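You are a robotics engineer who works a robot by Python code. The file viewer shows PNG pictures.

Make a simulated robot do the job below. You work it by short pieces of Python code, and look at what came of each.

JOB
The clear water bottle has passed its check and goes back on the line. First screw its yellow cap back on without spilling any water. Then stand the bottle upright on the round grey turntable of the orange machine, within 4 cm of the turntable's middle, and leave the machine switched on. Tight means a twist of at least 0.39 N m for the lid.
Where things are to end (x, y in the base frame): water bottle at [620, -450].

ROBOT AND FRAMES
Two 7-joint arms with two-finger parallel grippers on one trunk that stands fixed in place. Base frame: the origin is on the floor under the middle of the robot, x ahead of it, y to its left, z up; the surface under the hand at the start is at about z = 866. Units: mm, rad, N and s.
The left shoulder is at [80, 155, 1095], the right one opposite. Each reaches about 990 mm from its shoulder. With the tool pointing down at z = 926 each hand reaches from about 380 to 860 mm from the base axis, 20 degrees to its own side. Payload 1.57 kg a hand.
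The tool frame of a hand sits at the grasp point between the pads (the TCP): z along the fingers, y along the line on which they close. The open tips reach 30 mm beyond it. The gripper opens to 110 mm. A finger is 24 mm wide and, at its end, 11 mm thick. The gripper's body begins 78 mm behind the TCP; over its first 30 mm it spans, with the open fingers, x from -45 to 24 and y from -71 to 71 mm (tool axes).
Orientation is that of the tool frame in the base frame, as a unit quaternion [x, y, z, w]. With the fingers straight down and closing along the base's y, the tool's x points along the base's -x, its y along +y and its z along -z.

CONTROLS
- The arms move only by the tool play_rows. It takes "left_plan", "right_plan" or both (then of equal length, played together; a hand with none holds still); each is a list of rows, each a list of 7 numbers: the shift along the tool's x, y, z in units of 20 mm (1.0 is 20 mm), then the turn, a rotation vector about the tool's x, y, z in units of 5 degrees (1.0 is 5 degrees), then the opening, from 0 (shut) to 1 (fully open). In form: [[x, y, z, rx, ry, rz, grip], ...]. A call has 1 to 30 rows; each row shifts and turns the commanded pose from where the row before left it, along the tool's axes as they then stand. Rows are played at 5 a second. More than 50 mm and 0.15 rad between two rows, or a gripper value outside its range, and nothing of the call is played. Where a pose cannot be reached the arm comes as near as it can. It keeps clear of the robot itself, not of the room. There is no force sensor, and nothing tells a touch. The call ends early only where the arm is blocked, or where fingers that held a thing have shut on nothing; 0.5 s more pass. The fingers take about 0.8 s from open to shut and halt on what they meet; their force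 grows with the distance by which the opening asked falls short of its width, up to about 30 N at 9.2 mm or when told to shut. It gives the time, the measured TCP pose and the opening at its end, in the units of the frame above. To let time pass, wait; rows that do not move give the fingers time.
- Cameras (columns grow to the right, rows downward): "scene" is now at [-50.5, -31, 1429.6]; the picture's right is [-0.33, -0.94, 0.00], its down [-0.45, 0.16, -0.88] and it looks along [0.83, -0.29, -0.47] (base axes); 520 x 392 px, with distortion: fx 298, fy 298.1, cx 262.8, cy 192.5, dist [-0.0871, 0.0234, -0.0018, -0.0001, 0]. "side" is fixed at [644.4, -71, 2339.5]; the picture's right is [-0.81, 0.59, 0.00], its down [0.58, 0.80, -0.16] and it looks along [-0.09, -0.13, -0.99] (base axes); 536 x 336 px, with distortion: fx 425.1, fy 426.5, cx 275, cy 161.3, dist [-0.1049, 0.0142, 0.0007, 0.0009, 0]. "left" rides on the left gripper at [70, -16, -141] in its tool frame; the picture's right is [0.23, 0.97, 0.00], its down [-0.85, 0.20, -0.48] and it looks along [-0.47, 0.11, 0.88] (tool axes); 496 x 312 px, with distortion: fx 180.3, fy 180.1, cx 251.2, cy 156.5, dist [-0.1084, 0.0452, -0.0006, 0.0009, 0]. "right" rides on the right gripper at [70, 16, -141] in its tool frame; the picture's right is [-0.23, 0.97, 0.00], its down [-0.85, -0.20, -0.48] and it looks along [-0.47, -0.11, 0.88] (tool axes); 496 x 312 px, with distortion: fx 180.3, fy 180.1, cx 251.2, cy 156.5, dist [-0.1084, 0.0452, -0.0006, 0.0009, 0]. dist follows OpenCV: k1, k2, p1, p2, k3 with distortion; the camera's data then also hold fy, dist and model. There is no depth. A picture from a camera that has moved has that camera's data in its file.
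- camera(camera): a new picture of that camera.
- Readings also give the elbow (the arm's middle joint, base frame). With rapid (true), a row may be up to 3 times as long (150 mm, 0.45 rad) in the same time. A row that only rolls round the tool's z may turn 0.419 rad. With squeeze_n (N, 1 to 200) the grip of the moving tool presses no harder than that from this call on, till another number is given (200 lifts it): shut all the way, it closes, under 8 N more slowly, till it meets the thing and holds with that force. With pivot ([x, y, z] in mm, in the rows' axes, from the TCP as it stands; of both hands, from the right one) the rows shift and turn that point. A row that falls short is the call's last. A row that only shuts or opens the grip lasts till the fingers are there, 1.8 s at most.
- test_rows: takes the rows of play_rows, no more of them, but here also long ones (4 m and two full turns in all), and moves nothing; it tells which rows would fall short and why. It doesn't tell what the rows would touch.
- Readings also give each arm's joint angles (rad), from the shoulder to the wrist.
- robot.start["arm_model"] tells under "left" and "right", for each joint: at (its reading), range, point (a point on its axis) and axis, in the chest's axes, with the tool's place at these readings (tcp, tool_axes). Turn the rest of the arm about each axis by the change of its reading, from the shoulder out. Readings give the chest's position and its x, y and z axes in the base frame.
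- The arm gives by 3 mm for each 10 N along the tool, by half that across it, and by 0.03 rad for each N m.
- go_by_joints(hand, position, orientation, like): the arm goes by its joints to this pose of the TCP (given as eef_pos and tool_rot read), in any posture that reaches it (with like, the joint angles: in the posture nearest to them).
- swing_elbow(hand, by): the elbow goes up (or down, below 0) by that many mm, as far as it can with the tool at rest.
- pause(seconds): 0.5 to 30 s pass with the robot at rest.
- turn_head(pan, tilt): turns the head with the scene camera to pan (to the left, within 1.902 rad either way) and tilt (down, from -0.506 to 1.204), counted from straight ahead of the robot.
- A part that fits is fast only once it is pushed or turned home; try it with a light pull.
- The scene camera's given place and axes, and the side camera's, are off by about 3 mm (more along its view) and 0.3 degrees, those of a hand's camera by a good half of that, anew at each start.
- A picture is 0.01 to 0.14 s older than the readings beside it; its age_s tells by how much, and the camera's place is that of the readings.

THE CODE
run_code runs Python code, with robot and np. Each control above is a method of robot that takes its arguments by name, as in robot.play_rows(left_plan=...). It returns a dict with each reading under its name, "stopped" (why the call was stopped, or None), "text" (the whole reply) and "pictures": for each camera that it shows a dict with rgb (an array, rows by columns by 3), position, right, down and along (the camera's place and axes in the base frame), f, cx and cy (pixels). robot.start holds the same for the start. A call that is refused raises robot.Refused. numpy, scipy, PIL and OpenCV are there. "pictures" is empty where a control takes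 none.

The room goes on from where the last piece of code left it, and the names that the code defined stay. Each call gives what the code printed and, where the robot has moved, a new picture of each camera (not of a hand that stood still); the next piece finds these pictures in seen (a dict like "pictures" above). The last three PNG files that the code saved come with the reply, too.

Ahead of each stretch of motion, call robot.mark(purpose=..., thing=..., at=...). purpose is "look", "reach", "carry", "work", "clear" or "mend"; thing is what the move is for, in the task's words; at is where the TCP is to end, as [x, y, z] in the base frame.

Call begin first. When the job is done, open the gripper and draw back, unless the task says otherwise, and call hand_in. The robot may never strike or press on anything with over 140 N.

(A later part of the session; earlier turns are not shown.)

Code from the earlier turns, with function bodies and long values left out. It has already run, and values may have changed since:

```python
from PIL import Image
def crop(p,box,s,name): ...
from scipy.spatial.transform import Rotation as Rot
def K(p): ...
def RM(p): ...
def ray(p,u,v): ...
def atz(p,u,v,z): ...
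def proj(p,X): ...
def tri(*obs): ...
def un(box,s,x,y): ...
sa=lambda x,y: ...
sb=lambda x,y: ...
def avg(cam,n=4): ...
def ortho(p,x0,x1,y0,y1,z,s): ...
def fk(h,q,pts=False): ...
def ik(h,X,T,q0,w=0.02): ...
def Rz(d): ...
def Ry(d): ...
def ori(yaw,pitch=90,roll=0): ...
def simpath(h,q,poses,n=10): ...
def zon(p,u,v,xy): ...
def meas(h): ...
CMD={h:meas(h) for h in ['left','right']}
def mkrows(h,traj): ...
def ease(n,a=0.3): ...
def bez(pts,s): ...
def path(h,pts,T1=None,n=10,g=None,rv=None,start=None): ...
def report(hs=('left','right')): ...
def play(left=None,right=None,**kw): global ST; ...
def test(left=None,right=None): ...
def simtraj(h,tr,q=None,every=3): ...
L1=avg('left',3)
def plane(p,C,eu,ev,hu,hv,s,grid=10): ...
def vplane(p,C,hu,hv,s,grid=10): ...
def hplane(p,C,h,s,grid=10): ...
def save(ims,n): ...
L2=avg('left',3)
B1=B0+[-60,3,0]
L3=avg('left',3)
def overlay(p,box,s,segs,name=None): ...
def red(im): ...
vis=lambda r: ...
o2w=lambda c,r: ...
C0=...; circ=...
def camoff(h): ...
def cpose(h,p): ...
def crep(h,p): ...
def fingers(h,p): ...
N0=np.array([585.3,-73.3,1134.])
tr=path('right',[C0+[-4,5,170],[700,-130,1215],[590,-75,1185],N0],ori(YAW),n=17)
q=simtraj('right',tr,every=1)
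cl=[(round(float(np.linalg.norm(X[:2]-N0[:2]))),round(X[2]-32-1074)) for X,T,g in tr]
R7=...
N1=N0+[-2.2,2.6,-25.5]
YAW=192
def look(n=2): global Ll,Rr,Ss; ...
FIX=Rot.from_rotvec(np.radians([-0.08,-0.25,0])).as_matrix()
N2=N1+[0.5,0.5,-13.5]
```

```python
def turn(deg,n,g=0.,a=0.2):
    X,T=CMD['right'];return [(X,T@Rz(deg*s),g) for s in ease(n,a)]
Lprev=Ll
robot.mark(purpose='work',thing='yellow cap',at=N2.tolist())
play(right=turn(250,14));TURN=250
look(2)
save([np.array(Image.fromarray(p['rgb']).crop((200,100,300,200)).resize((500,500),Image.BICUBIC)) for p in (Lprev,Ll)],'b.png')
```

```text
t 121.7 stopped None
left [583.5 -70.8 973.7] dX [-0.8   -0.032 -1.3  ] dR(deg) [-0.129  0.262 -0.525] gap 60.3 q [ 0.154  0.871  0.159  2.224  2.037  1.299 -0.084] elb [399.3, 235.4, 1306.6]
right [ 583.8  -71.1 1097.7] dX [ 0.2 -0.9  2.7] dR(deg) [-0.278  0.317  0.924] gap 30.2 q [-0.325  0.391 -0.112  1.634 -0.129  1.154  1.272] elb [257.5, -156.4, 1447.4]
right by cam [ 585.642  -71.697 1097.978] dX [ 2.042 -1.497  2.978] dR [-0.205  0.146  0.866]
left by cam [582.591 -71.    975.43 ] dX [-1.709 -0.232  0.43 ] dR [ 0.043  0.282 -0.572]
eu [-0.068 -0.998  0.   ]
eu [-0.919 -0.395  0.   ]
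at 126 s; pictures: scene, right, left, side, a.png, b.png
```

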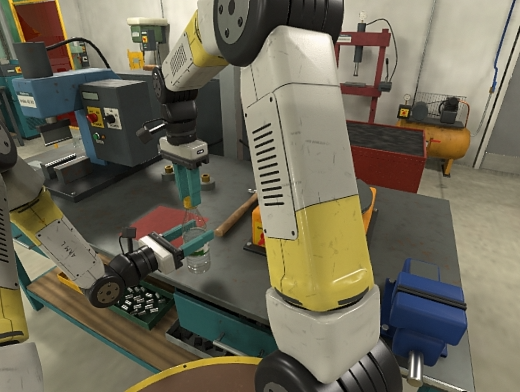

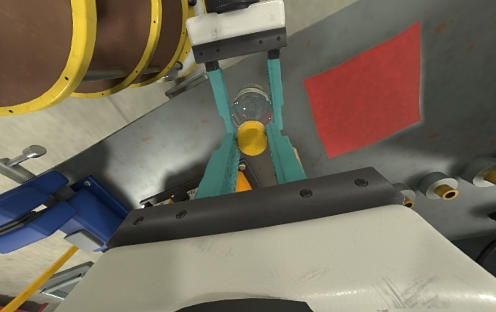

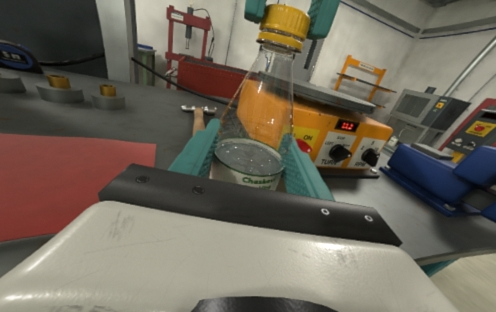

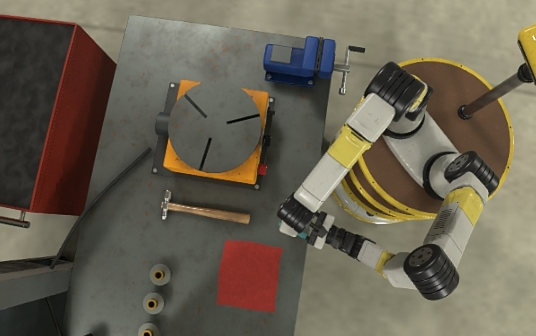

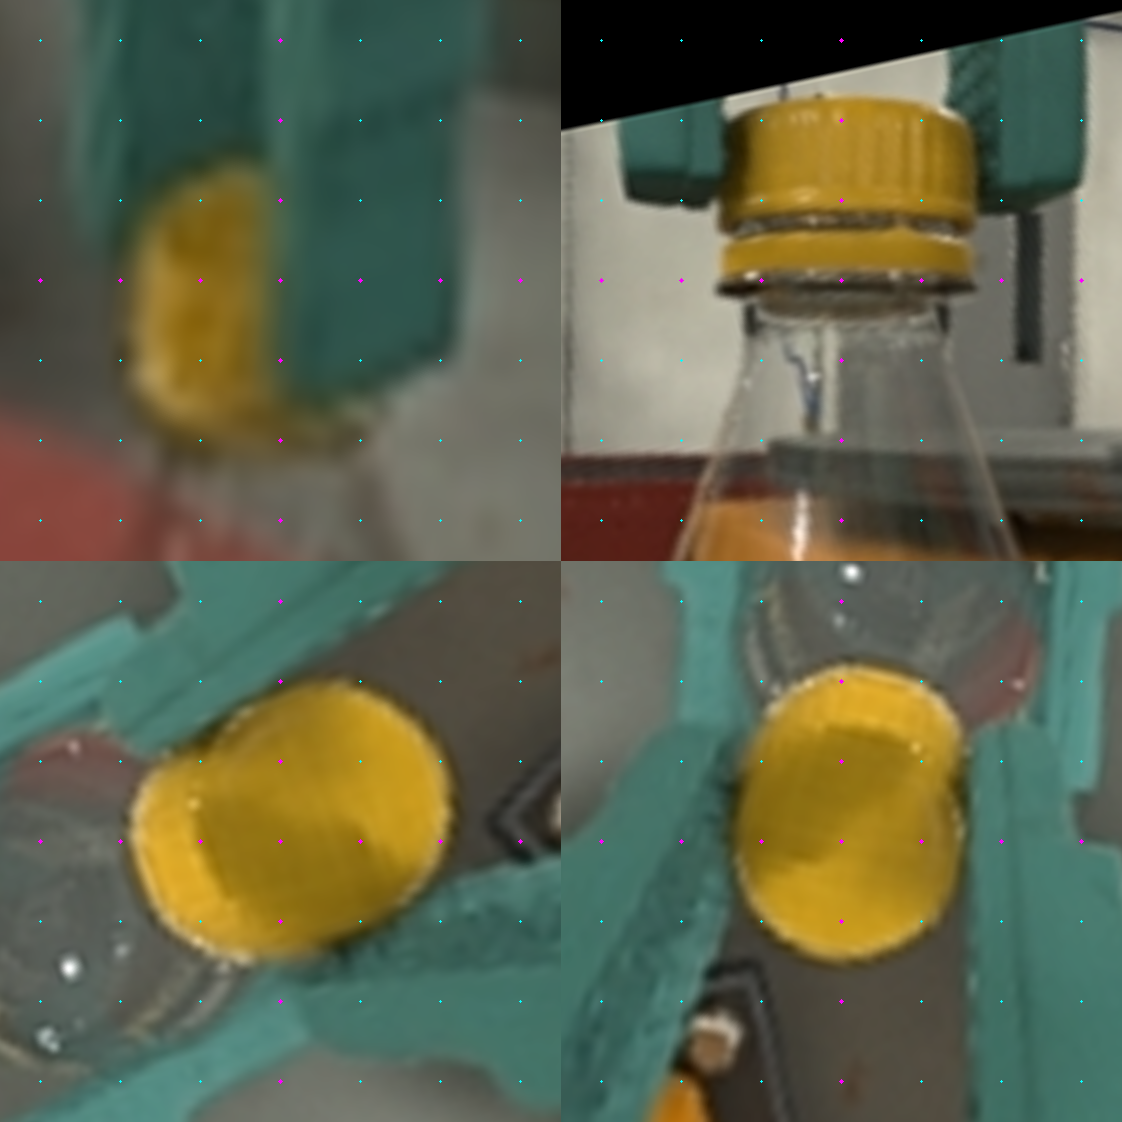

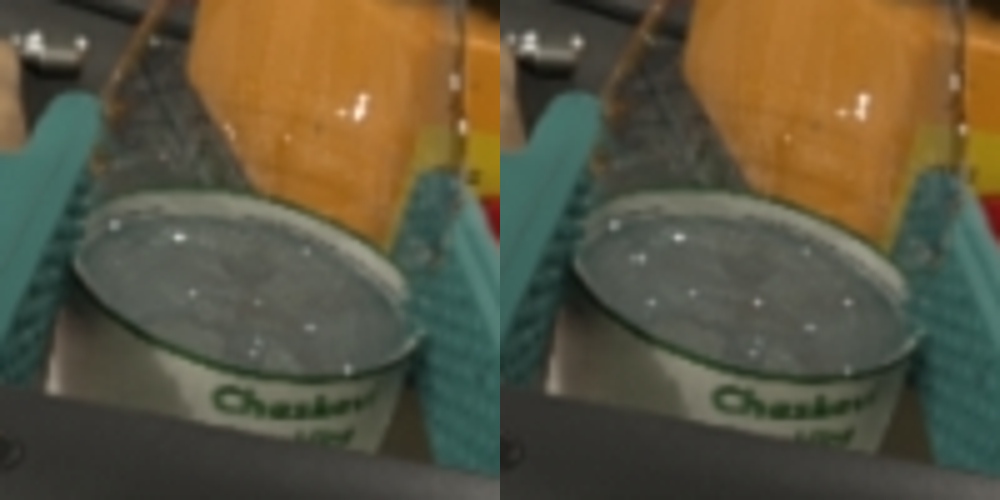

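```python
Lp=Ll;Rp=Rr
robot.mark(purpose='work',thing='yellow cap',at=N2.tolist())
play(right=turn(45,4));TURN+=45
look(2)
def cmp(ps,box,s,n): save([np.array(Image.fromarray(p['rgb']).crop(box).resize(((box[2]-box[0])*s,(box[3]-box[1])*s),Image.BICUBIC)) for p in ps],n)
cmp((Lp,Ll),(205,0,335,200),5,'b.png')
```

```text
t 129.1 stopped None
left [583.9 -71.  973.6] dX [-0.4   -0.232 -1.4  ] dR(deg) [-0.14   0.081 -1.399] gap 59.7 q [ 0.155  0.874  0.157  2.211  2.014  1.299 -0.072] elb [404.3, 233.1, 1308.7]
right [ 583.3  -71.2 1097.2] dX [-0.3 -1.   2.2] dR(deg) [0.256 0.394 1.716] gap 30.7 q [-0.435  0.401 -0.262  1.632 -0.059  1.152  1.983] elb [251.2, -141.6, 1448.1]
right by cam [ 584.629  -70.244 1096.757] dX [ 1.029 -0.044  1.757] dR [-0.007  0.368  1.466]
left by cam [583.845 -70.335 974.479] dX [-0.455  0.433 -0.521] dR [-0.188 -0.157 -1.262]
eu [-0.068 -0.998  0.   ]
eu [-0.926 -0.378  0.   ]
at 134 s; pictures: scene, right, left, side, a.png, b.png
```

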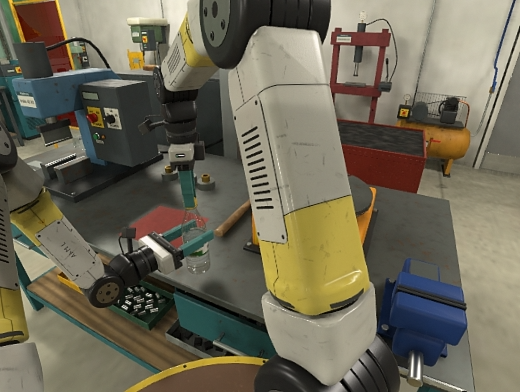

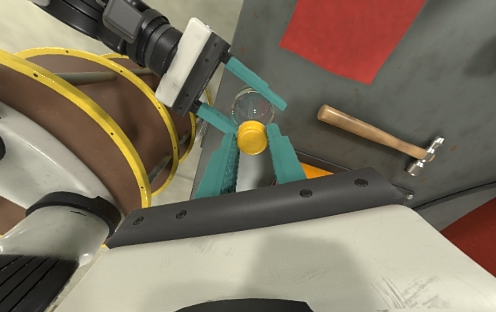

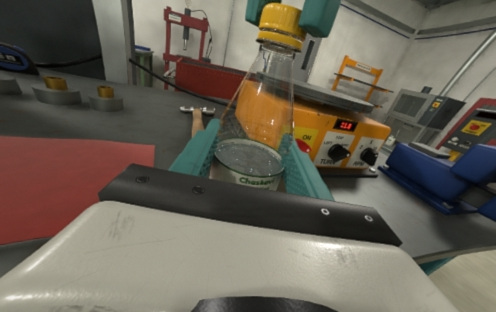

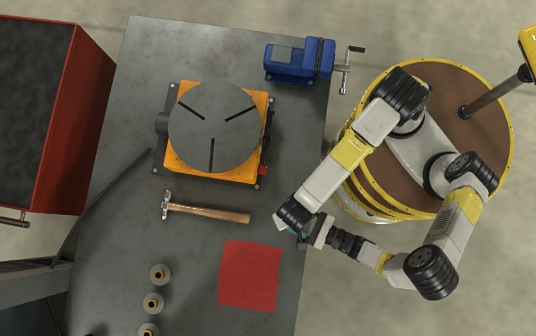

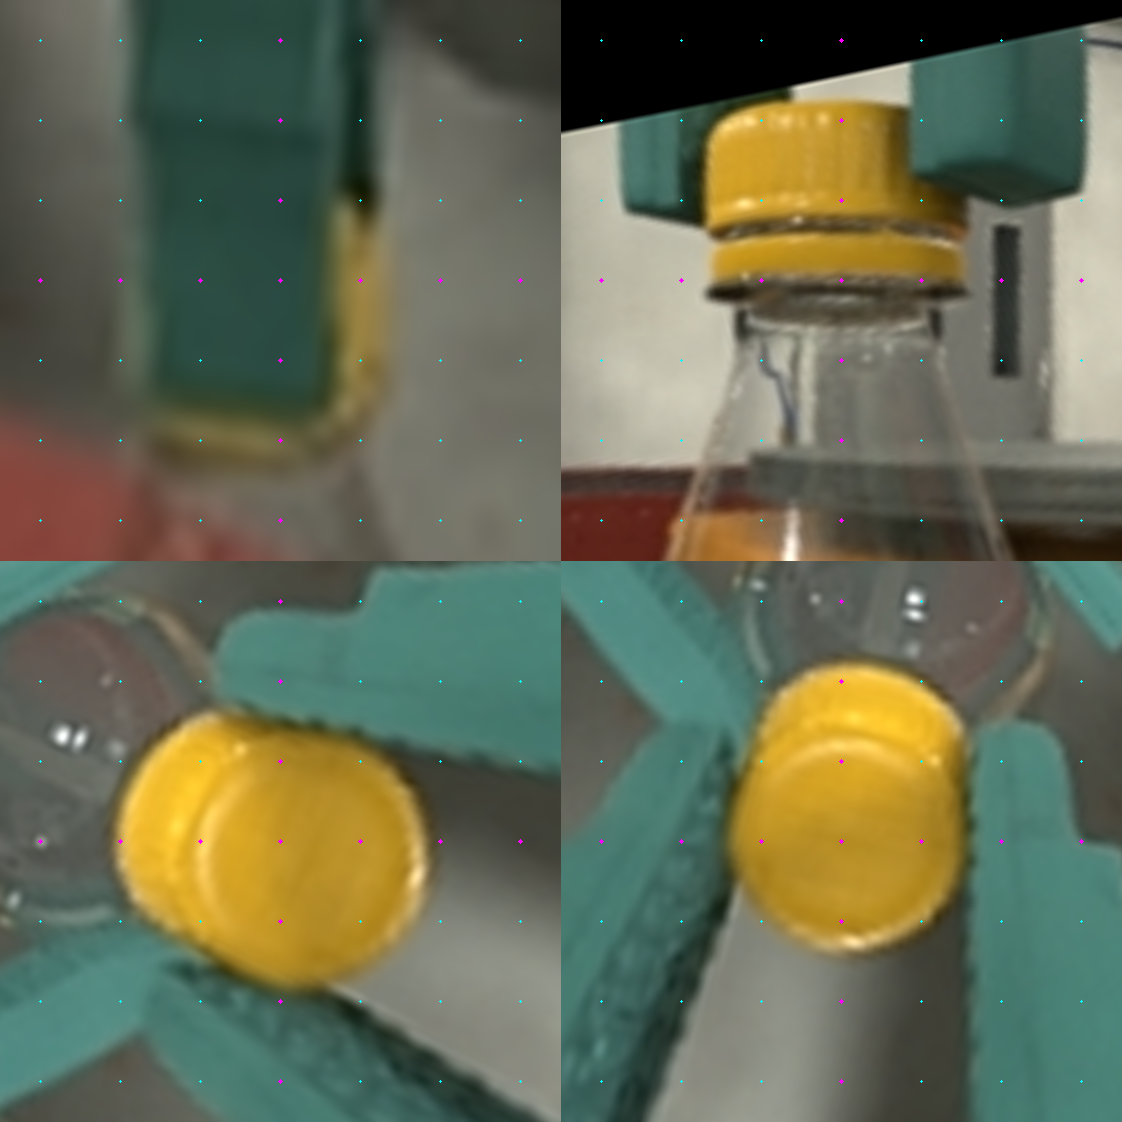

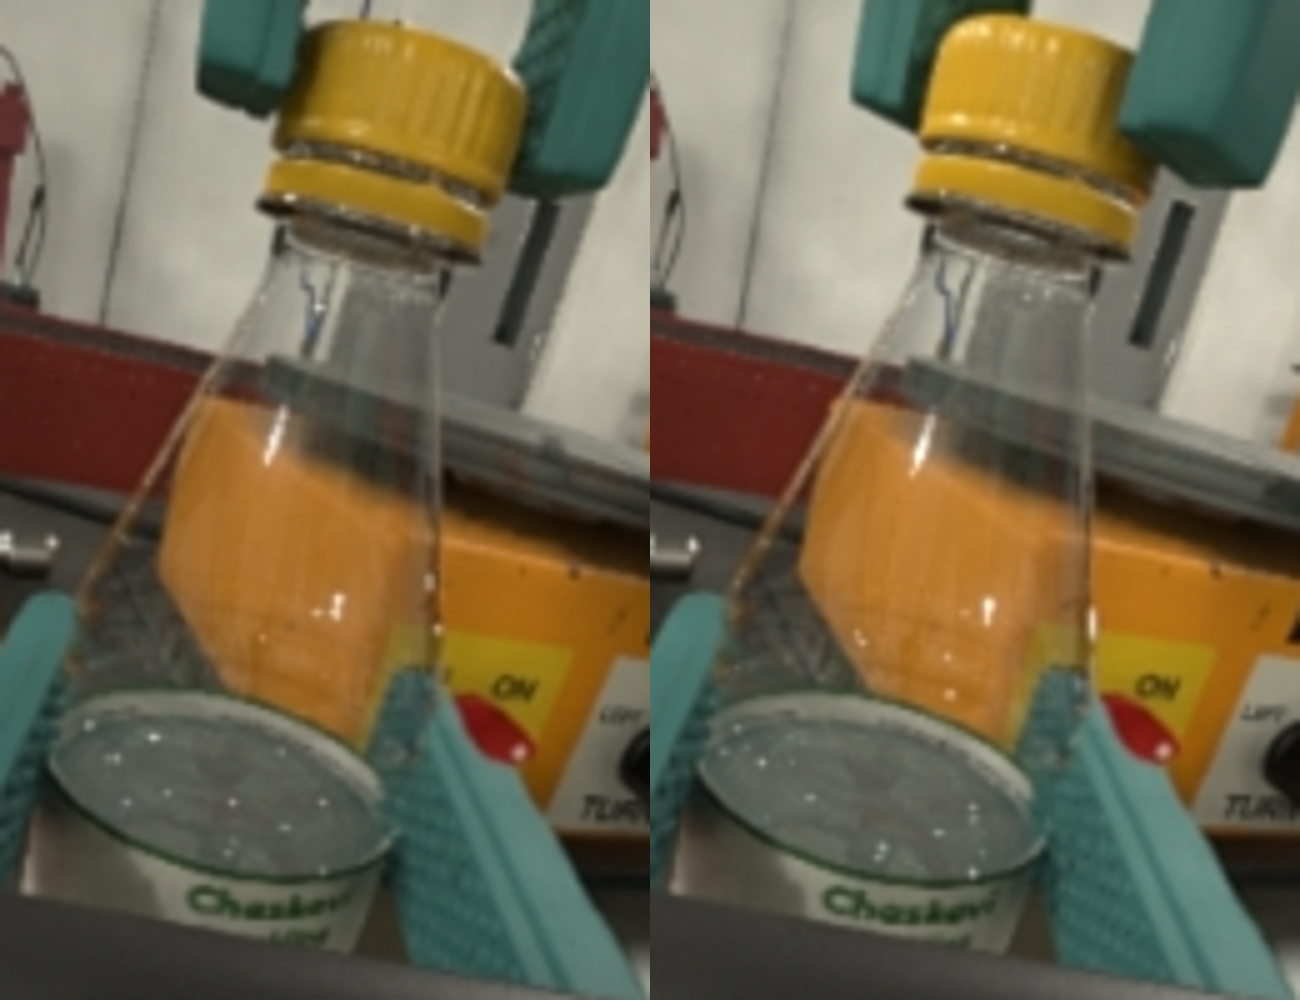

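```python
Lp=Ll;Rp=Rr
robot.mark(purpose='work',thing='yellow cap',at=N2.tolist())
play(right=turn(15,2));TURN+=15
look(2)
cmp((Lp,Ll),(205,0,335,200),5,'b.png')
Dd=avg('side',3)
save([hplane(Dd,[620,-450,1030],180,2.5,20)],'c.png')
```

```text
t 136.1 stopped None
left [584.  -70.5 973.6] dX [-0.3    0.268 -1.4  ] dR(deg) [-0.281  0.162 -1.399] gap 59.8 q [ 0.157  0.874  0.157  2.211  2.012  1.3   -0.07 ] elb [400.1, 236.3, 1307.9]
right [ 582.9  -69.4 1097.1] dX [-0.7  0.8  2.1] dR(deg) [-0.14   0.389  1.755] gap 30.7 q [-0.48   0.407 -0.318  1.634 -0.042  1.15   2.232] elb [252.1, -136.2, 1449.3]
right by cam [ 584.863  -69.47  1097.239] dX [1.263 0.73  2.239] dR [-0.255  0.523  1.666]
left by cam [585.359 -70.34  973.616] dX [ 1.059  0.428 -1.384] dR [-0.25   0.058 -1.404]
eu [-0.068 -0.998  0.   ]
eu [-0.931 -0.365  0.   ]
at 144 s; pictures: scene, right, left, side, a.png, b.png, c.png
```

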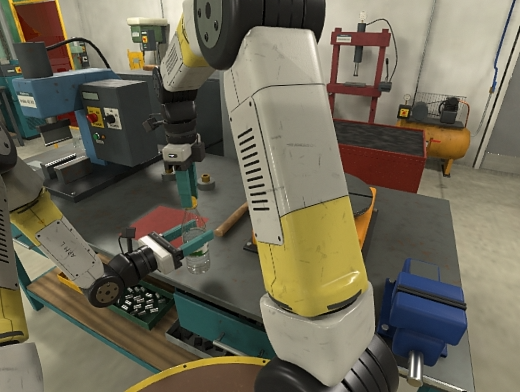

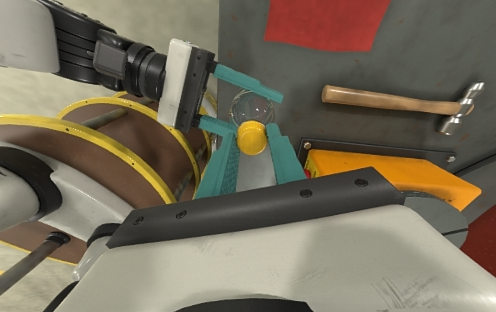

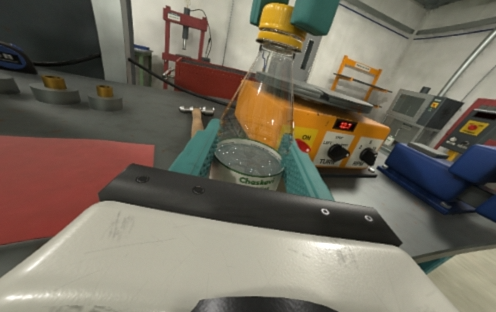

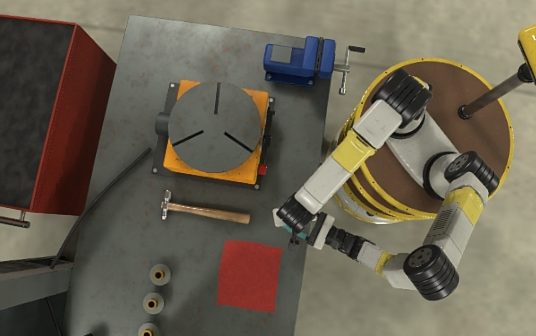

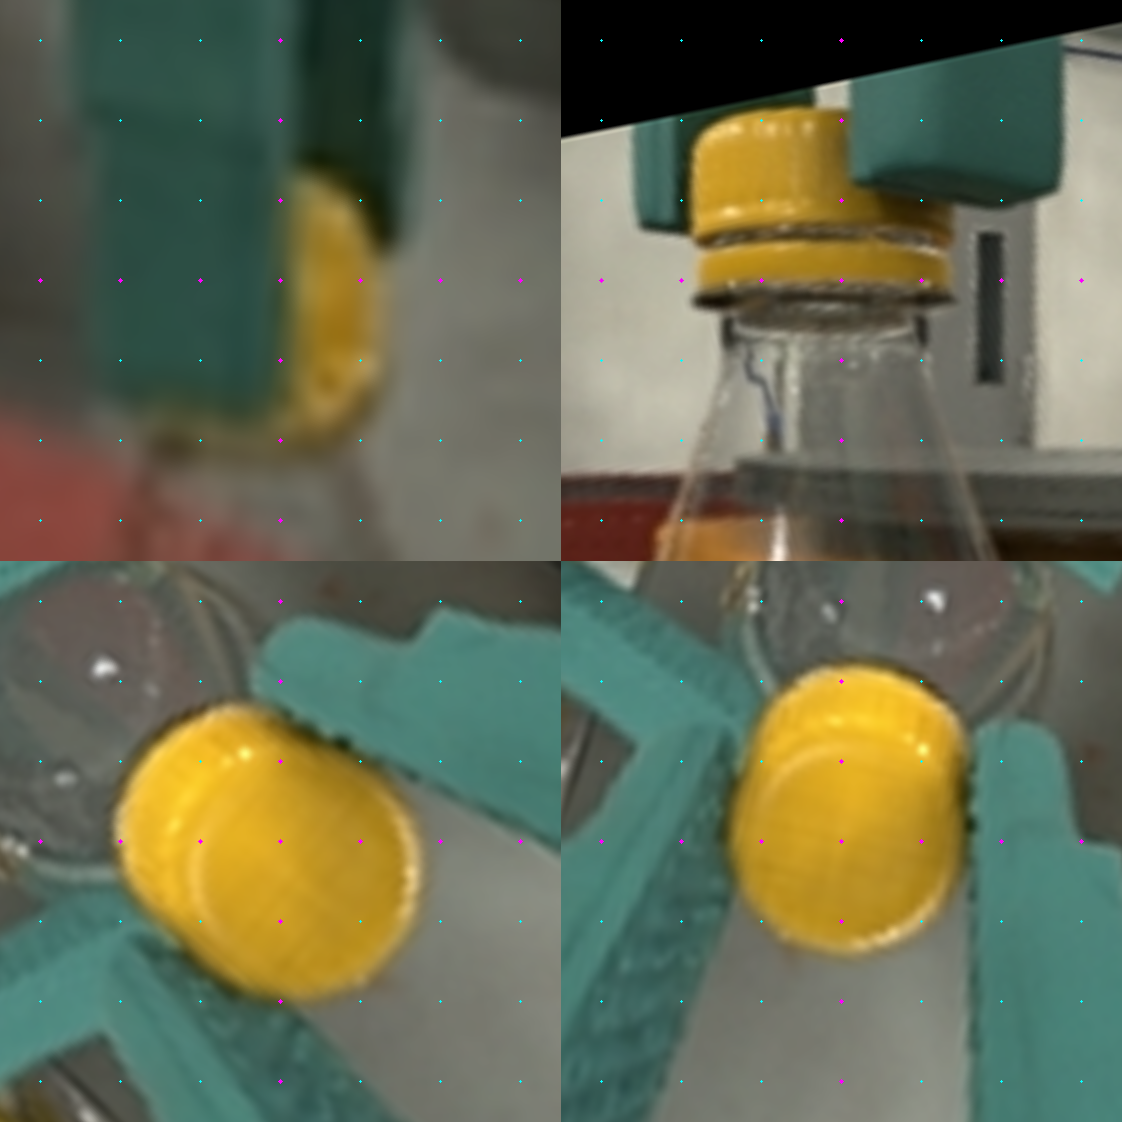

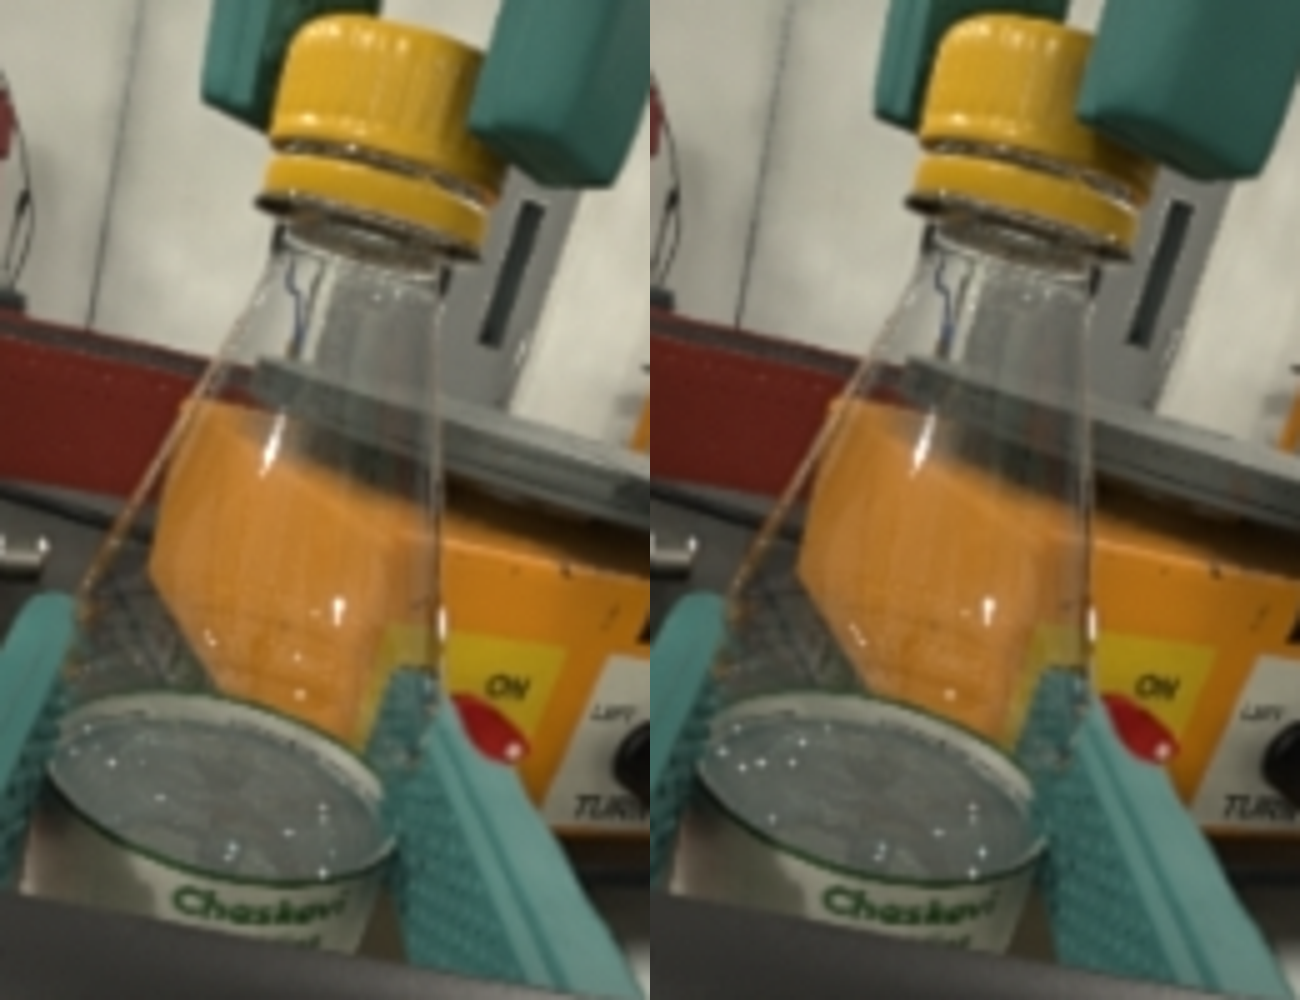

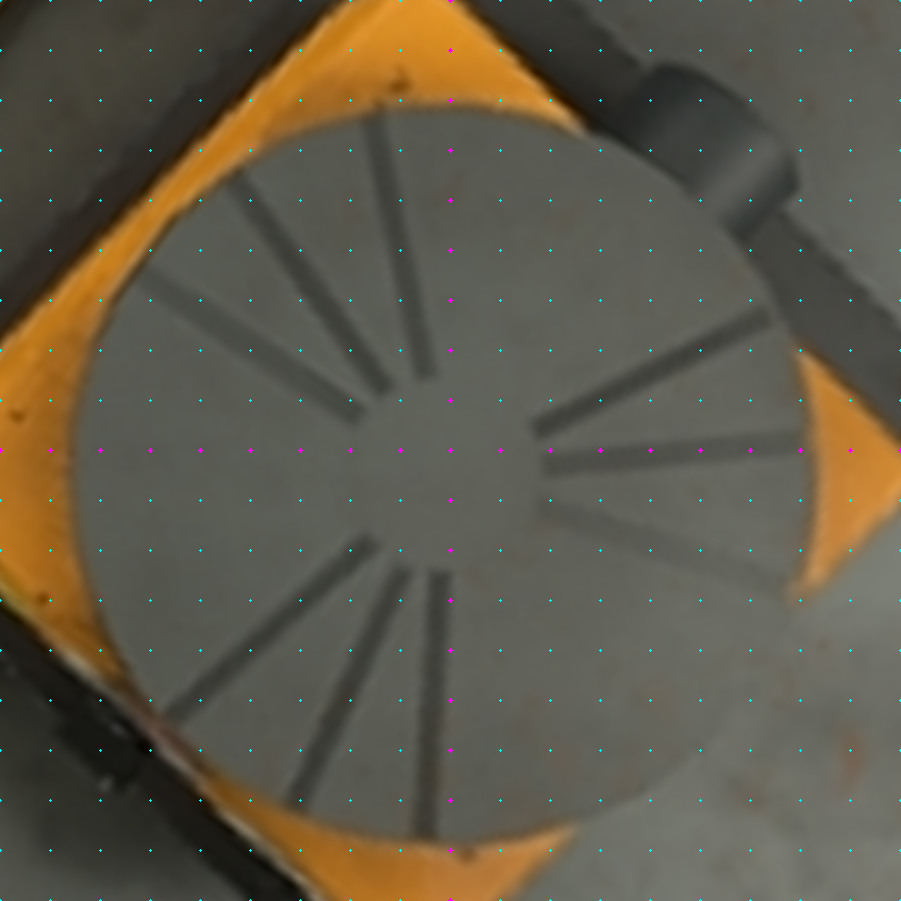

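```python
Lp=Ll
X,T=CMD['right']
robot.mark(purpose='work',thing='yellow cap',at=(X+[0,0,3]).tolist())
play(right=[(X+[0,0,1],T@Rz(-2),0.),(X+[0,0,3],T@Rz(-2.5),0.)])
look(2)
cmp((Lp,Ll),(235,0,335,90),6,'a.png')
ims=[]
for p,box,s in ((L1,(255,60,395,135),8),(L3,(245,55,395,135),8)):
    ims.append(overlay(p,box,s,[circ([618,-444,1025],150)])[:600,:1120])
Image.fromarray(np.vstack(ims)).save('b.png')
overlay(R7,(390,0,496,150),6,[circ([618,-444,1025],150)],'c.png');
```

```text
t 145.9 stopped None
left [583.8 -70.5 973.6] dX [-0.5    0.268 -1.4  ] dR(deg) [-0.292 -0.019 -0.385] gap 59.6 q [ 0.155  0.874  0.159  2.224  2.04   1.307 -0.093] elb [399.7, 235.7, 1308.5]
right [ 582.5  -69.6 1097.3] dX [-1.1  0.6 -0.7] dR(deg) [0.09  0.663 0.337] gap 30.5 q [-0.473  0.405 -0.312  1.634 -0.037  1.154  2.208] elb [252.7, -134.9, 1451.0]
right by cam [ 583.474  -69.764 1098.112] dX [-0.126  0.436  0.112] dR [-0.004  0.546  0.586]
left by cam [582.517 -69.548 973.532] dX [-1.783  1.22  -1.468] dR [-0.226 -0.019 -0.282]
eu [-0.068 -0.998  0.   ]
eu [-0.917 -0.398  0.   ]
at 151 s; pictures: scene, left, side, a.png, b.png, c.png
```

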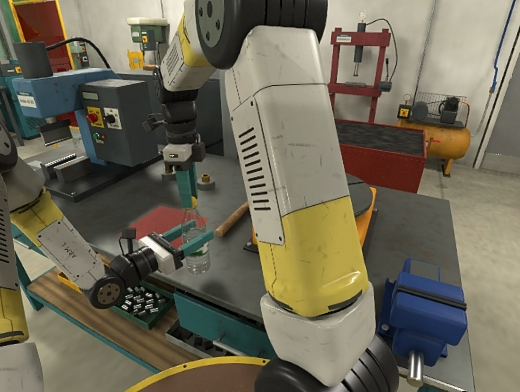

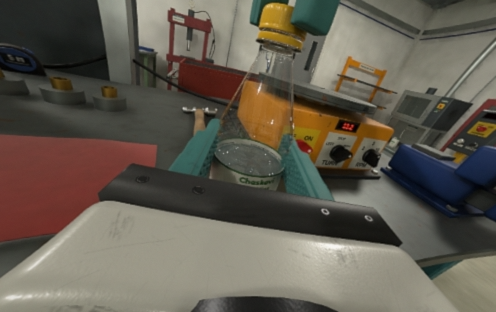

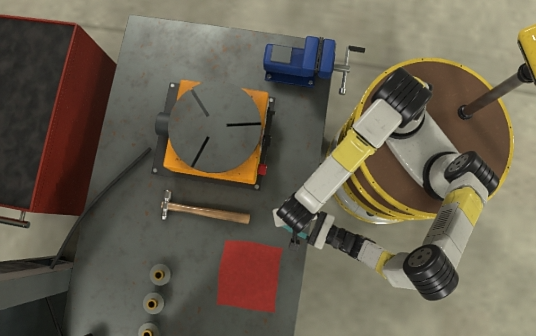

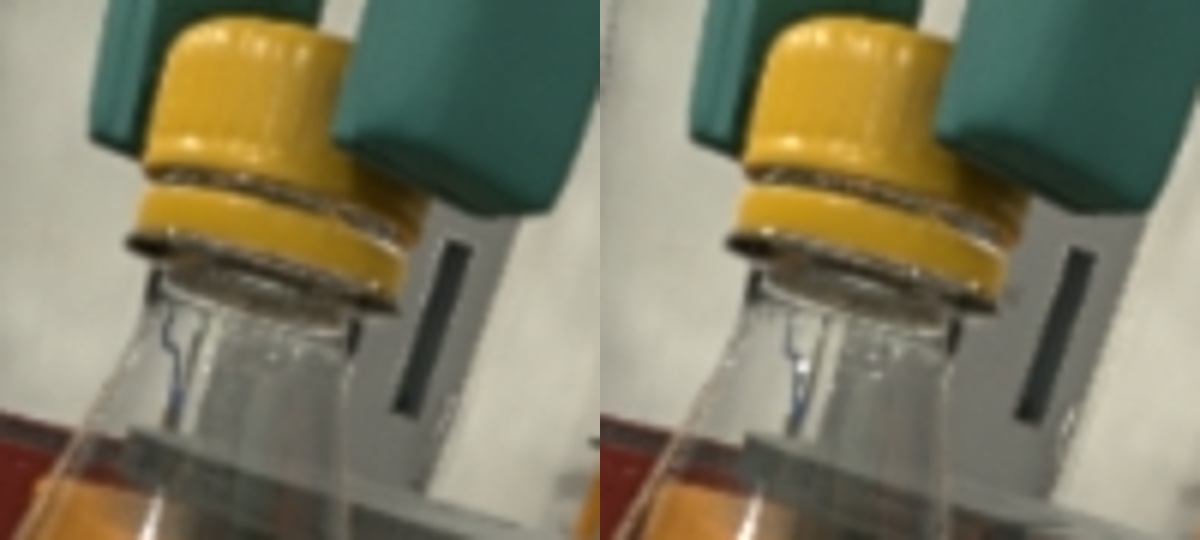

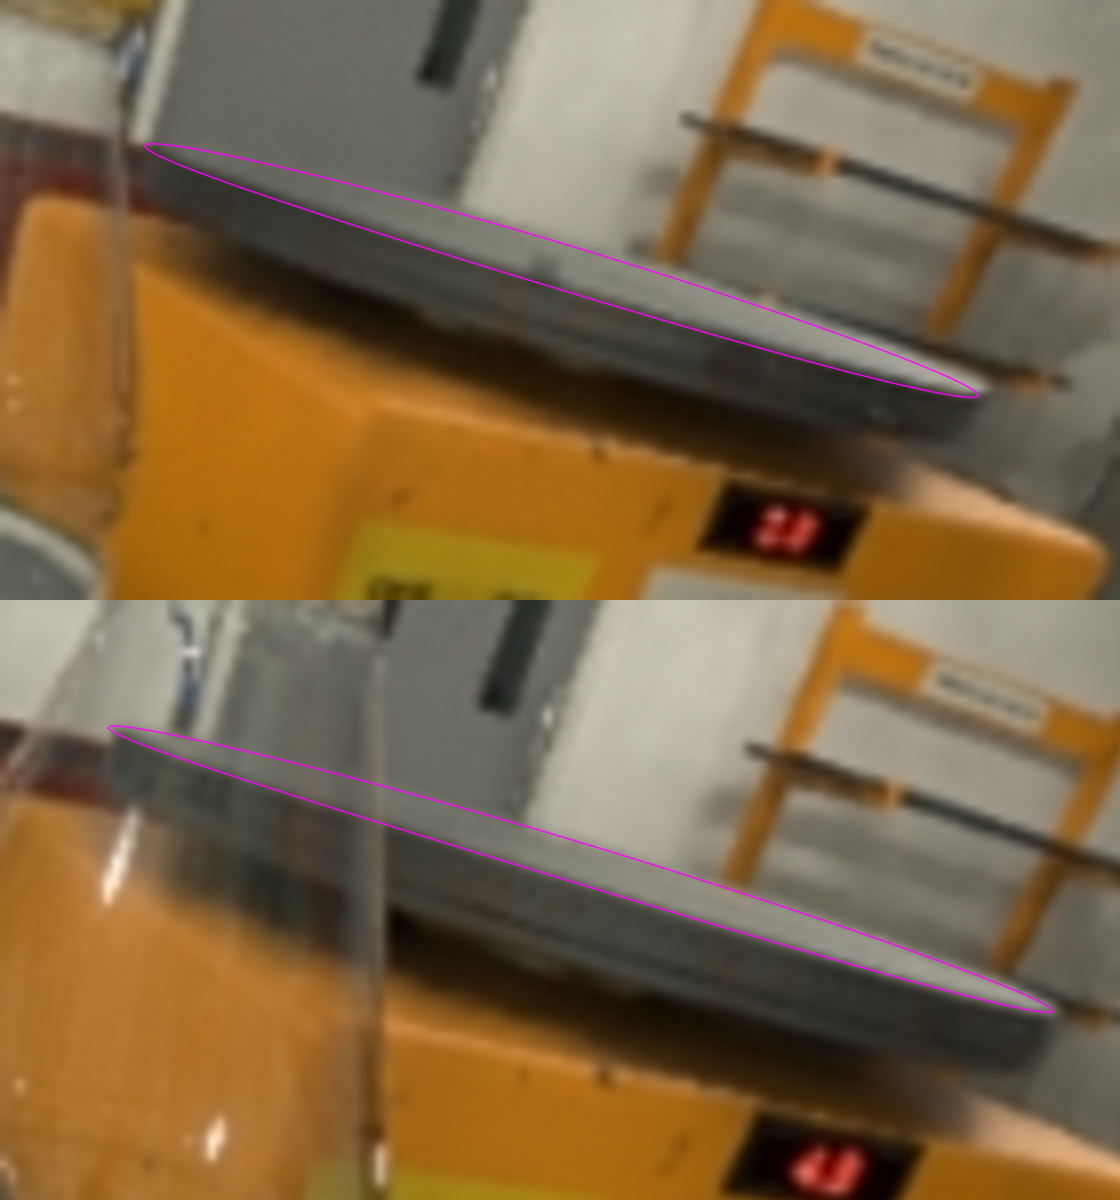

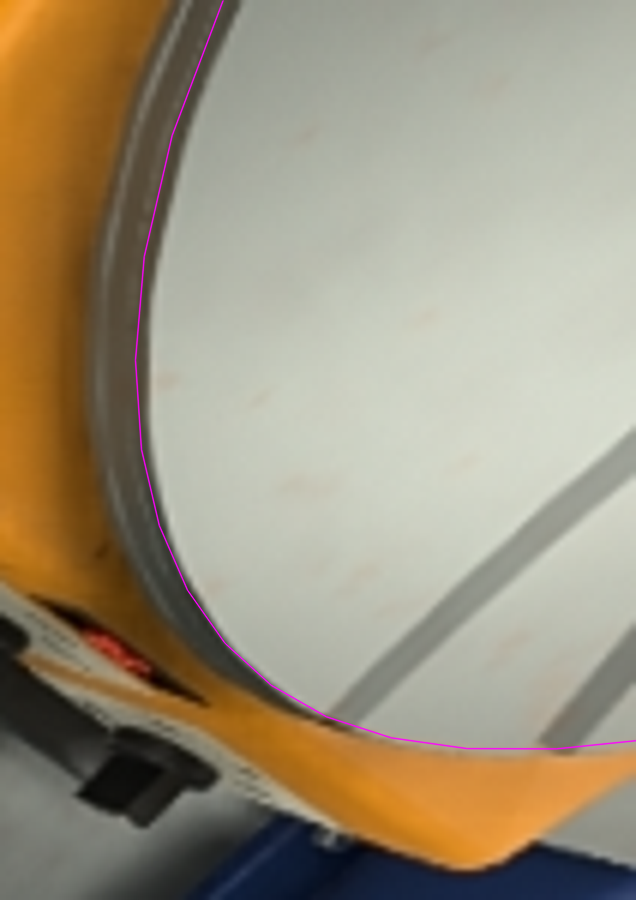

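```python
X,T=CMD['right'];RP=np.array([350.,-510,1270])
trR=[(X,T,0.6)]+path('right',[X+[0,0,130],[480,-280,1270],RP],ori(-100),n=17,g=1.)
simtraj('right',trR,every=4);test(right=trR)
print([(round(float(np.linalg.norm(x[:2]-X[:2]))),round(x[2]-30-1078)) for x,t,g in trR[:7]])
robot.mark(purpose='clear',thing='yellow cap',at=RP.tolist())
play(right=trR)
L8=avg('left',2);crep('left',L8)
cmp((L2,L8),(205,0,335,200),4,'a.png')
TT=np.array([616.5,-447.5,1025.])
for yw in (-70,-78):
    TF=ori(yw,0,180);F0=np.array([TT[0],TT[1],975+164])-TF[:,2]*2
    trL=path('left',[B1+[0,0,230],[590,-130,1215],F0+[0,0,70],F0+[0,0,10]],TF,n=24)
    simtraj('left',trL,every=4);test(left=trL)
print([(round(float(np.linalg.norm(x[:2]-TT[:2]))),round(x[2]-114-1025)) for x,t,g in trL])
```

```text
0 [ 584.  -70. 1098.] [-0.472  0.413 -0.314  1.626 -0.039  1.145  2.213] 0.000 [ 255. -133. 1448.] [ 582.  -70. 1341.]
4 [ 566. -105. 1179.] [-0.454  0.302 -0.325  1.537 -0.067  1.337  2.129] 0.000 [ 221. -157. 1464.] [ 565. -105. 1422.]
8 [ 495. -243. 1244.] [-0.323  0.075 -0.415  1.579 -0.13   1.478  1.81 ] 0.000 [ 146. -210. 1480.] [ 494. -243. 1487.]
12 [ 415. -392. 1266.] [-0.147 -0.028 -0.597  1.553 -0.159  1.541  1.358] 0.000 [ 104. -235. 1481.] [ 415. -392. 1509.]
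16 [ 353. -504. 1270.] [ 0.046  0.039 -0.784  1.433 -0.081  1.563  0.917] 0.000 [ 121. -245. 1477.] [ 353. -504. 1513.]
17 [ 350. -510. 1270.] [ 0.059  0.046 -0.793  1.424 -0.072  1.565  0.891] 0.000 [ 123. -246. 1477.] [ 350. -510. 1513.]
right_plan 18 max step 42.63673690715226 0.020314946596472882
every row is in reach
[(0, -10), (0, -3), (3, 15), (15, 42), (39, 71), (74, 94), (113, 112)]
t 158.3 stopped None
left [583.4 -70.8 973.6] dX [-0.9   -0.032 -1.4  ] dR(deg) [-0.    -0.    -0.233] gap 59.6 q [ 0.154  0.873  0.159  2.227  2.047  1.304 -0.096] elb [400.9, 232.6, 1307.6]
right [ 351.5 -512.6 1268.2] dX [ 1.5 -2.6 -1.8] dR(deg) [0.263 0.221 0.022] gap 110.1 q [ 0.101  0.044 -0.754  1.419 -0.073  1.574  0.887] elb [124.1, -249.3, 1477.9]
left by cam [582.774 -70.684 973.747] dX [-1.526  0.084 -1.253] dR [ 0.049 -0.06  -0.147]
0 [584. -71. 978.] [ 0.15   0.872  0.161  2.216  2.051  1.295 -0.084] 0.000 [ 402.  234. 1310.] [463. 140. 978.]
4 [ 585.  -74. 1046.] [0.141 0.692 0.19  2.247 2.038 1.225 0.056] 0.000 [ 358.  232. 1365.] [ 468.  139. 1046.]
8 [ 588. -115. 1149.] [0.07  0.473 0.263 2.199 2.058 1.068 0.292] 0.000 [ 292.  214. 1423.] [ 479.  102. 1149.]
12 [ 597. -219. 1193.] [-0.103  0.499  0.344  2.04   2.193  0.883  0.324] 0.000 [ 297.  173. 1424.] [ 496.    2. 1193.]
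16 [ 607. -334. 1194.] [-0.29   0.659  0.375  1.812  2.313  0.742  0.261] 0.000 [ 333.  113. 1395.] [ 514. -109. 1194.]
20 [ 614. -429. 1170.] [-0.434  0.849  0.377  1.568  2.356  0.653  0.224] 0.000 [ 363.   48. 1349.] [ 529. -202. 1170.]
23 [ 616. -446. 1149.] [-0.456  0.908  0.371  1.524  2.358  0.662  0.206] 0.000 [ 371.   34. 1332.] [ 533. -217. 1149.]
left_plan 24 max step 28.869170929420118 0.00929114694547479
every row is in reach
0 [584. -71. 978.] [ 0.15   0.872  0.161  2.216  2.049  1.295 -0.084] 0.000 [ 402.  234. 1310.] [463. 140. 978.]
4 [ 585.  -74. 1046.] [0.143 0.694 0.187 2.235 2.01  1.224 0.074] 0.000 [ 358.  233. 1364.] [ 472.  141. 1046.]
8 [ 588. -115. 1149.] [0.076 0.486 0.255 2.167 1.982 1.081 0.341] 0.000 [ 296.  215. 1420.] [ 490.  107. 1149.]
12 [ 597. -219. 1193.] [-0.086  0.521  0.336  1.992  2.05   0.908  0.424] 0.000 [ 305.  176. 1419.] [ 514.    9. 1193.]
16 [ 607. -334. 1194.] [-0.257  0.689  0.378  1.748  2.083  0.766  0.435] 0.000 [ 344.  118. 1386.] [ 539. -101. 1194.]
20 [ 615. -429. 1170.] [-0.392  0.888  0.391  1.484  2.036  0.676  0.477] 0.000 [ 376.   55. 1335.] [ 560. -193. 1170.]
23 [ 616. -446. 1149.] [-0.411  0.949  0.387  1.433  2.021  0.682  0.473] 0.000 [ 385.   41. 1317.] [ 566. -208. 1149.]
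left_plan 24 max step 28.866535258517413 0.016724064501854596
every row is in reach
[(378, -161), (378, -152), (378, -137), (377, -117), (375, -93), (371, -66), (363, -39), (351, -12), (334, 10), (311, 28), (285, 41), (258, 49), (229, 54), (201, 57), (172, 58), (143, 57), (114, 55), (86, 51), (59, 46), (36, 39), (18, 31), (7, 21), (2, 13), (2, 10)]
at 162 s; pictures: scene, right, left, side, a.png
```

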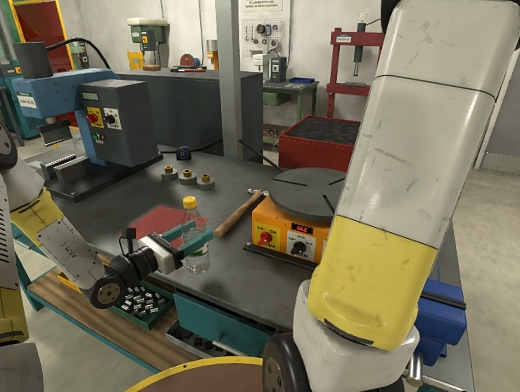

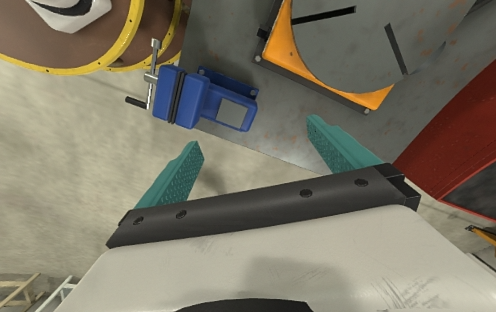

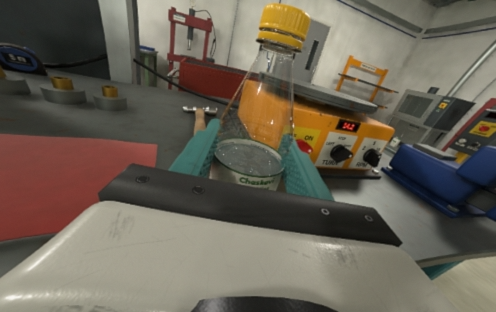

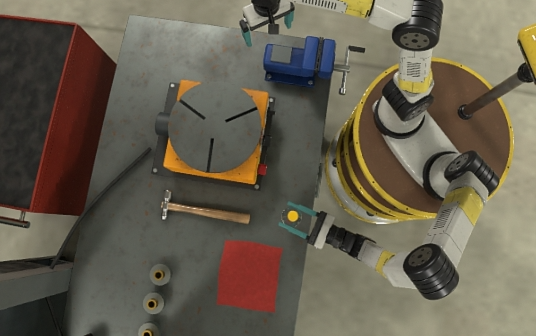

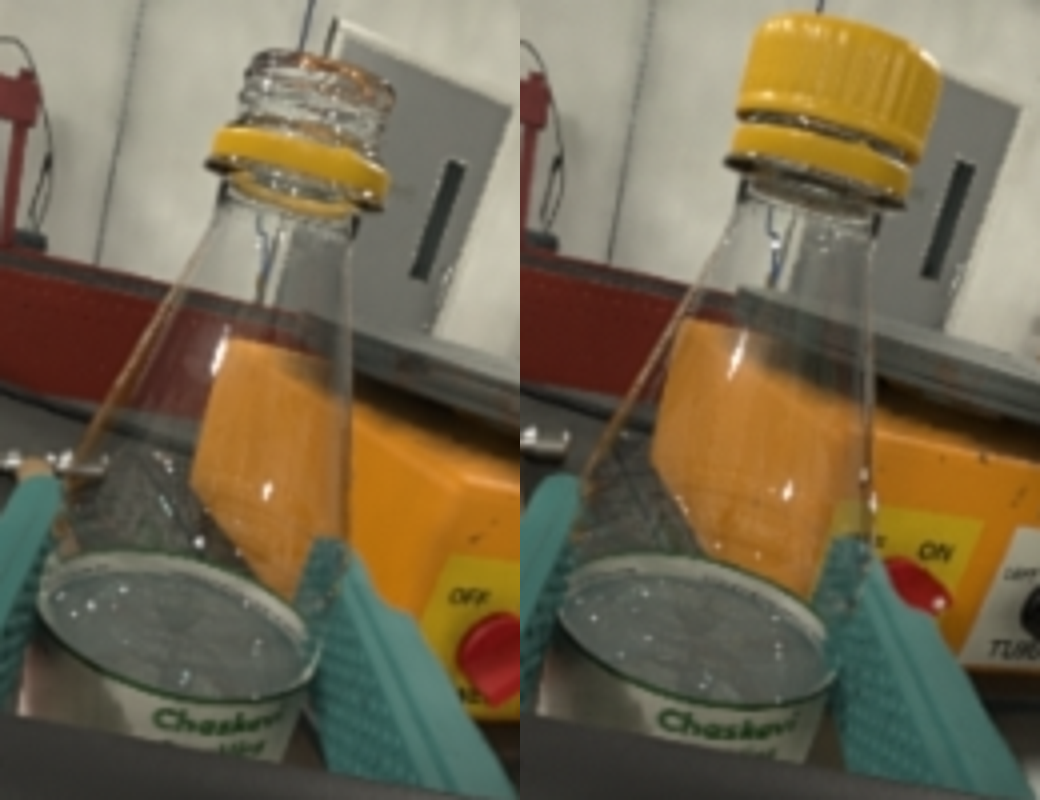

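```python
TF=ori(-70,0,180);F0=np.array([TT[0],TT[1],975+164])-TF[:,2]*2
trL=path('left',[B1+[0,0,230],[590,-130,1215],F0+[0,0,70],F0+[0,0,10]],TF,n=24)
robot.mark(purpose='carry',thing='water bottle',at=F0.tolist())
play(left=trL)
L9=avg('left',2);X,T=crep('left',L9);S9=avg('scene',3);D9=avg('side',3);R9=avg('right',2)
save([hplane(D9,[610,-450,1025],170,1.7,20),hplane(D9,[610,-450,1250],170,1.7,20)],'a.png')
overlay(L9,(100,0,400,230),4,[circ(TT,150),circ(TT,40)],'b.png')
save([overlay(S9,(250,80,370,230),5,[circ(TT,150),circ(X+T[:,2]*2-[0,0,112.7],25)]),overlay(R9,(280,0,496,150),5,[circ(TT,150),circ(X+T[:,2]*2-[0,0,112.7],25)])],'c.png')
```

```text
t 169.3 stopped None
left [ 614.8 -447.1 1147. ] dX [-1.016 -1.479 -2.   ] dR(deg) [0.046 0.066 0.102] gap 59.5 q [-0.454  0.894  0.377  1.548  2.381  0.667  0.182] elb [369.3, 35.6, 1336.5]
right [ 351.  -511.7 1269.8] dX [ 1.  -1.7 -0.2] dR(deg) [0.263 0.221 0.022] gap 110.1 q [ 0.099  0.042 -0.752  1.421 -0.077  1.574  0.89 ] elb [123.0, -247.3, 1474.9]
left by cam [ 612.896 -446.831 1147.328] dX [-2.92  -1.211 -1.672] dR [ 0.036 -0.023  0.026]
at 177 s; pictures: scene, left, side, a.png, b.png, c.png
```

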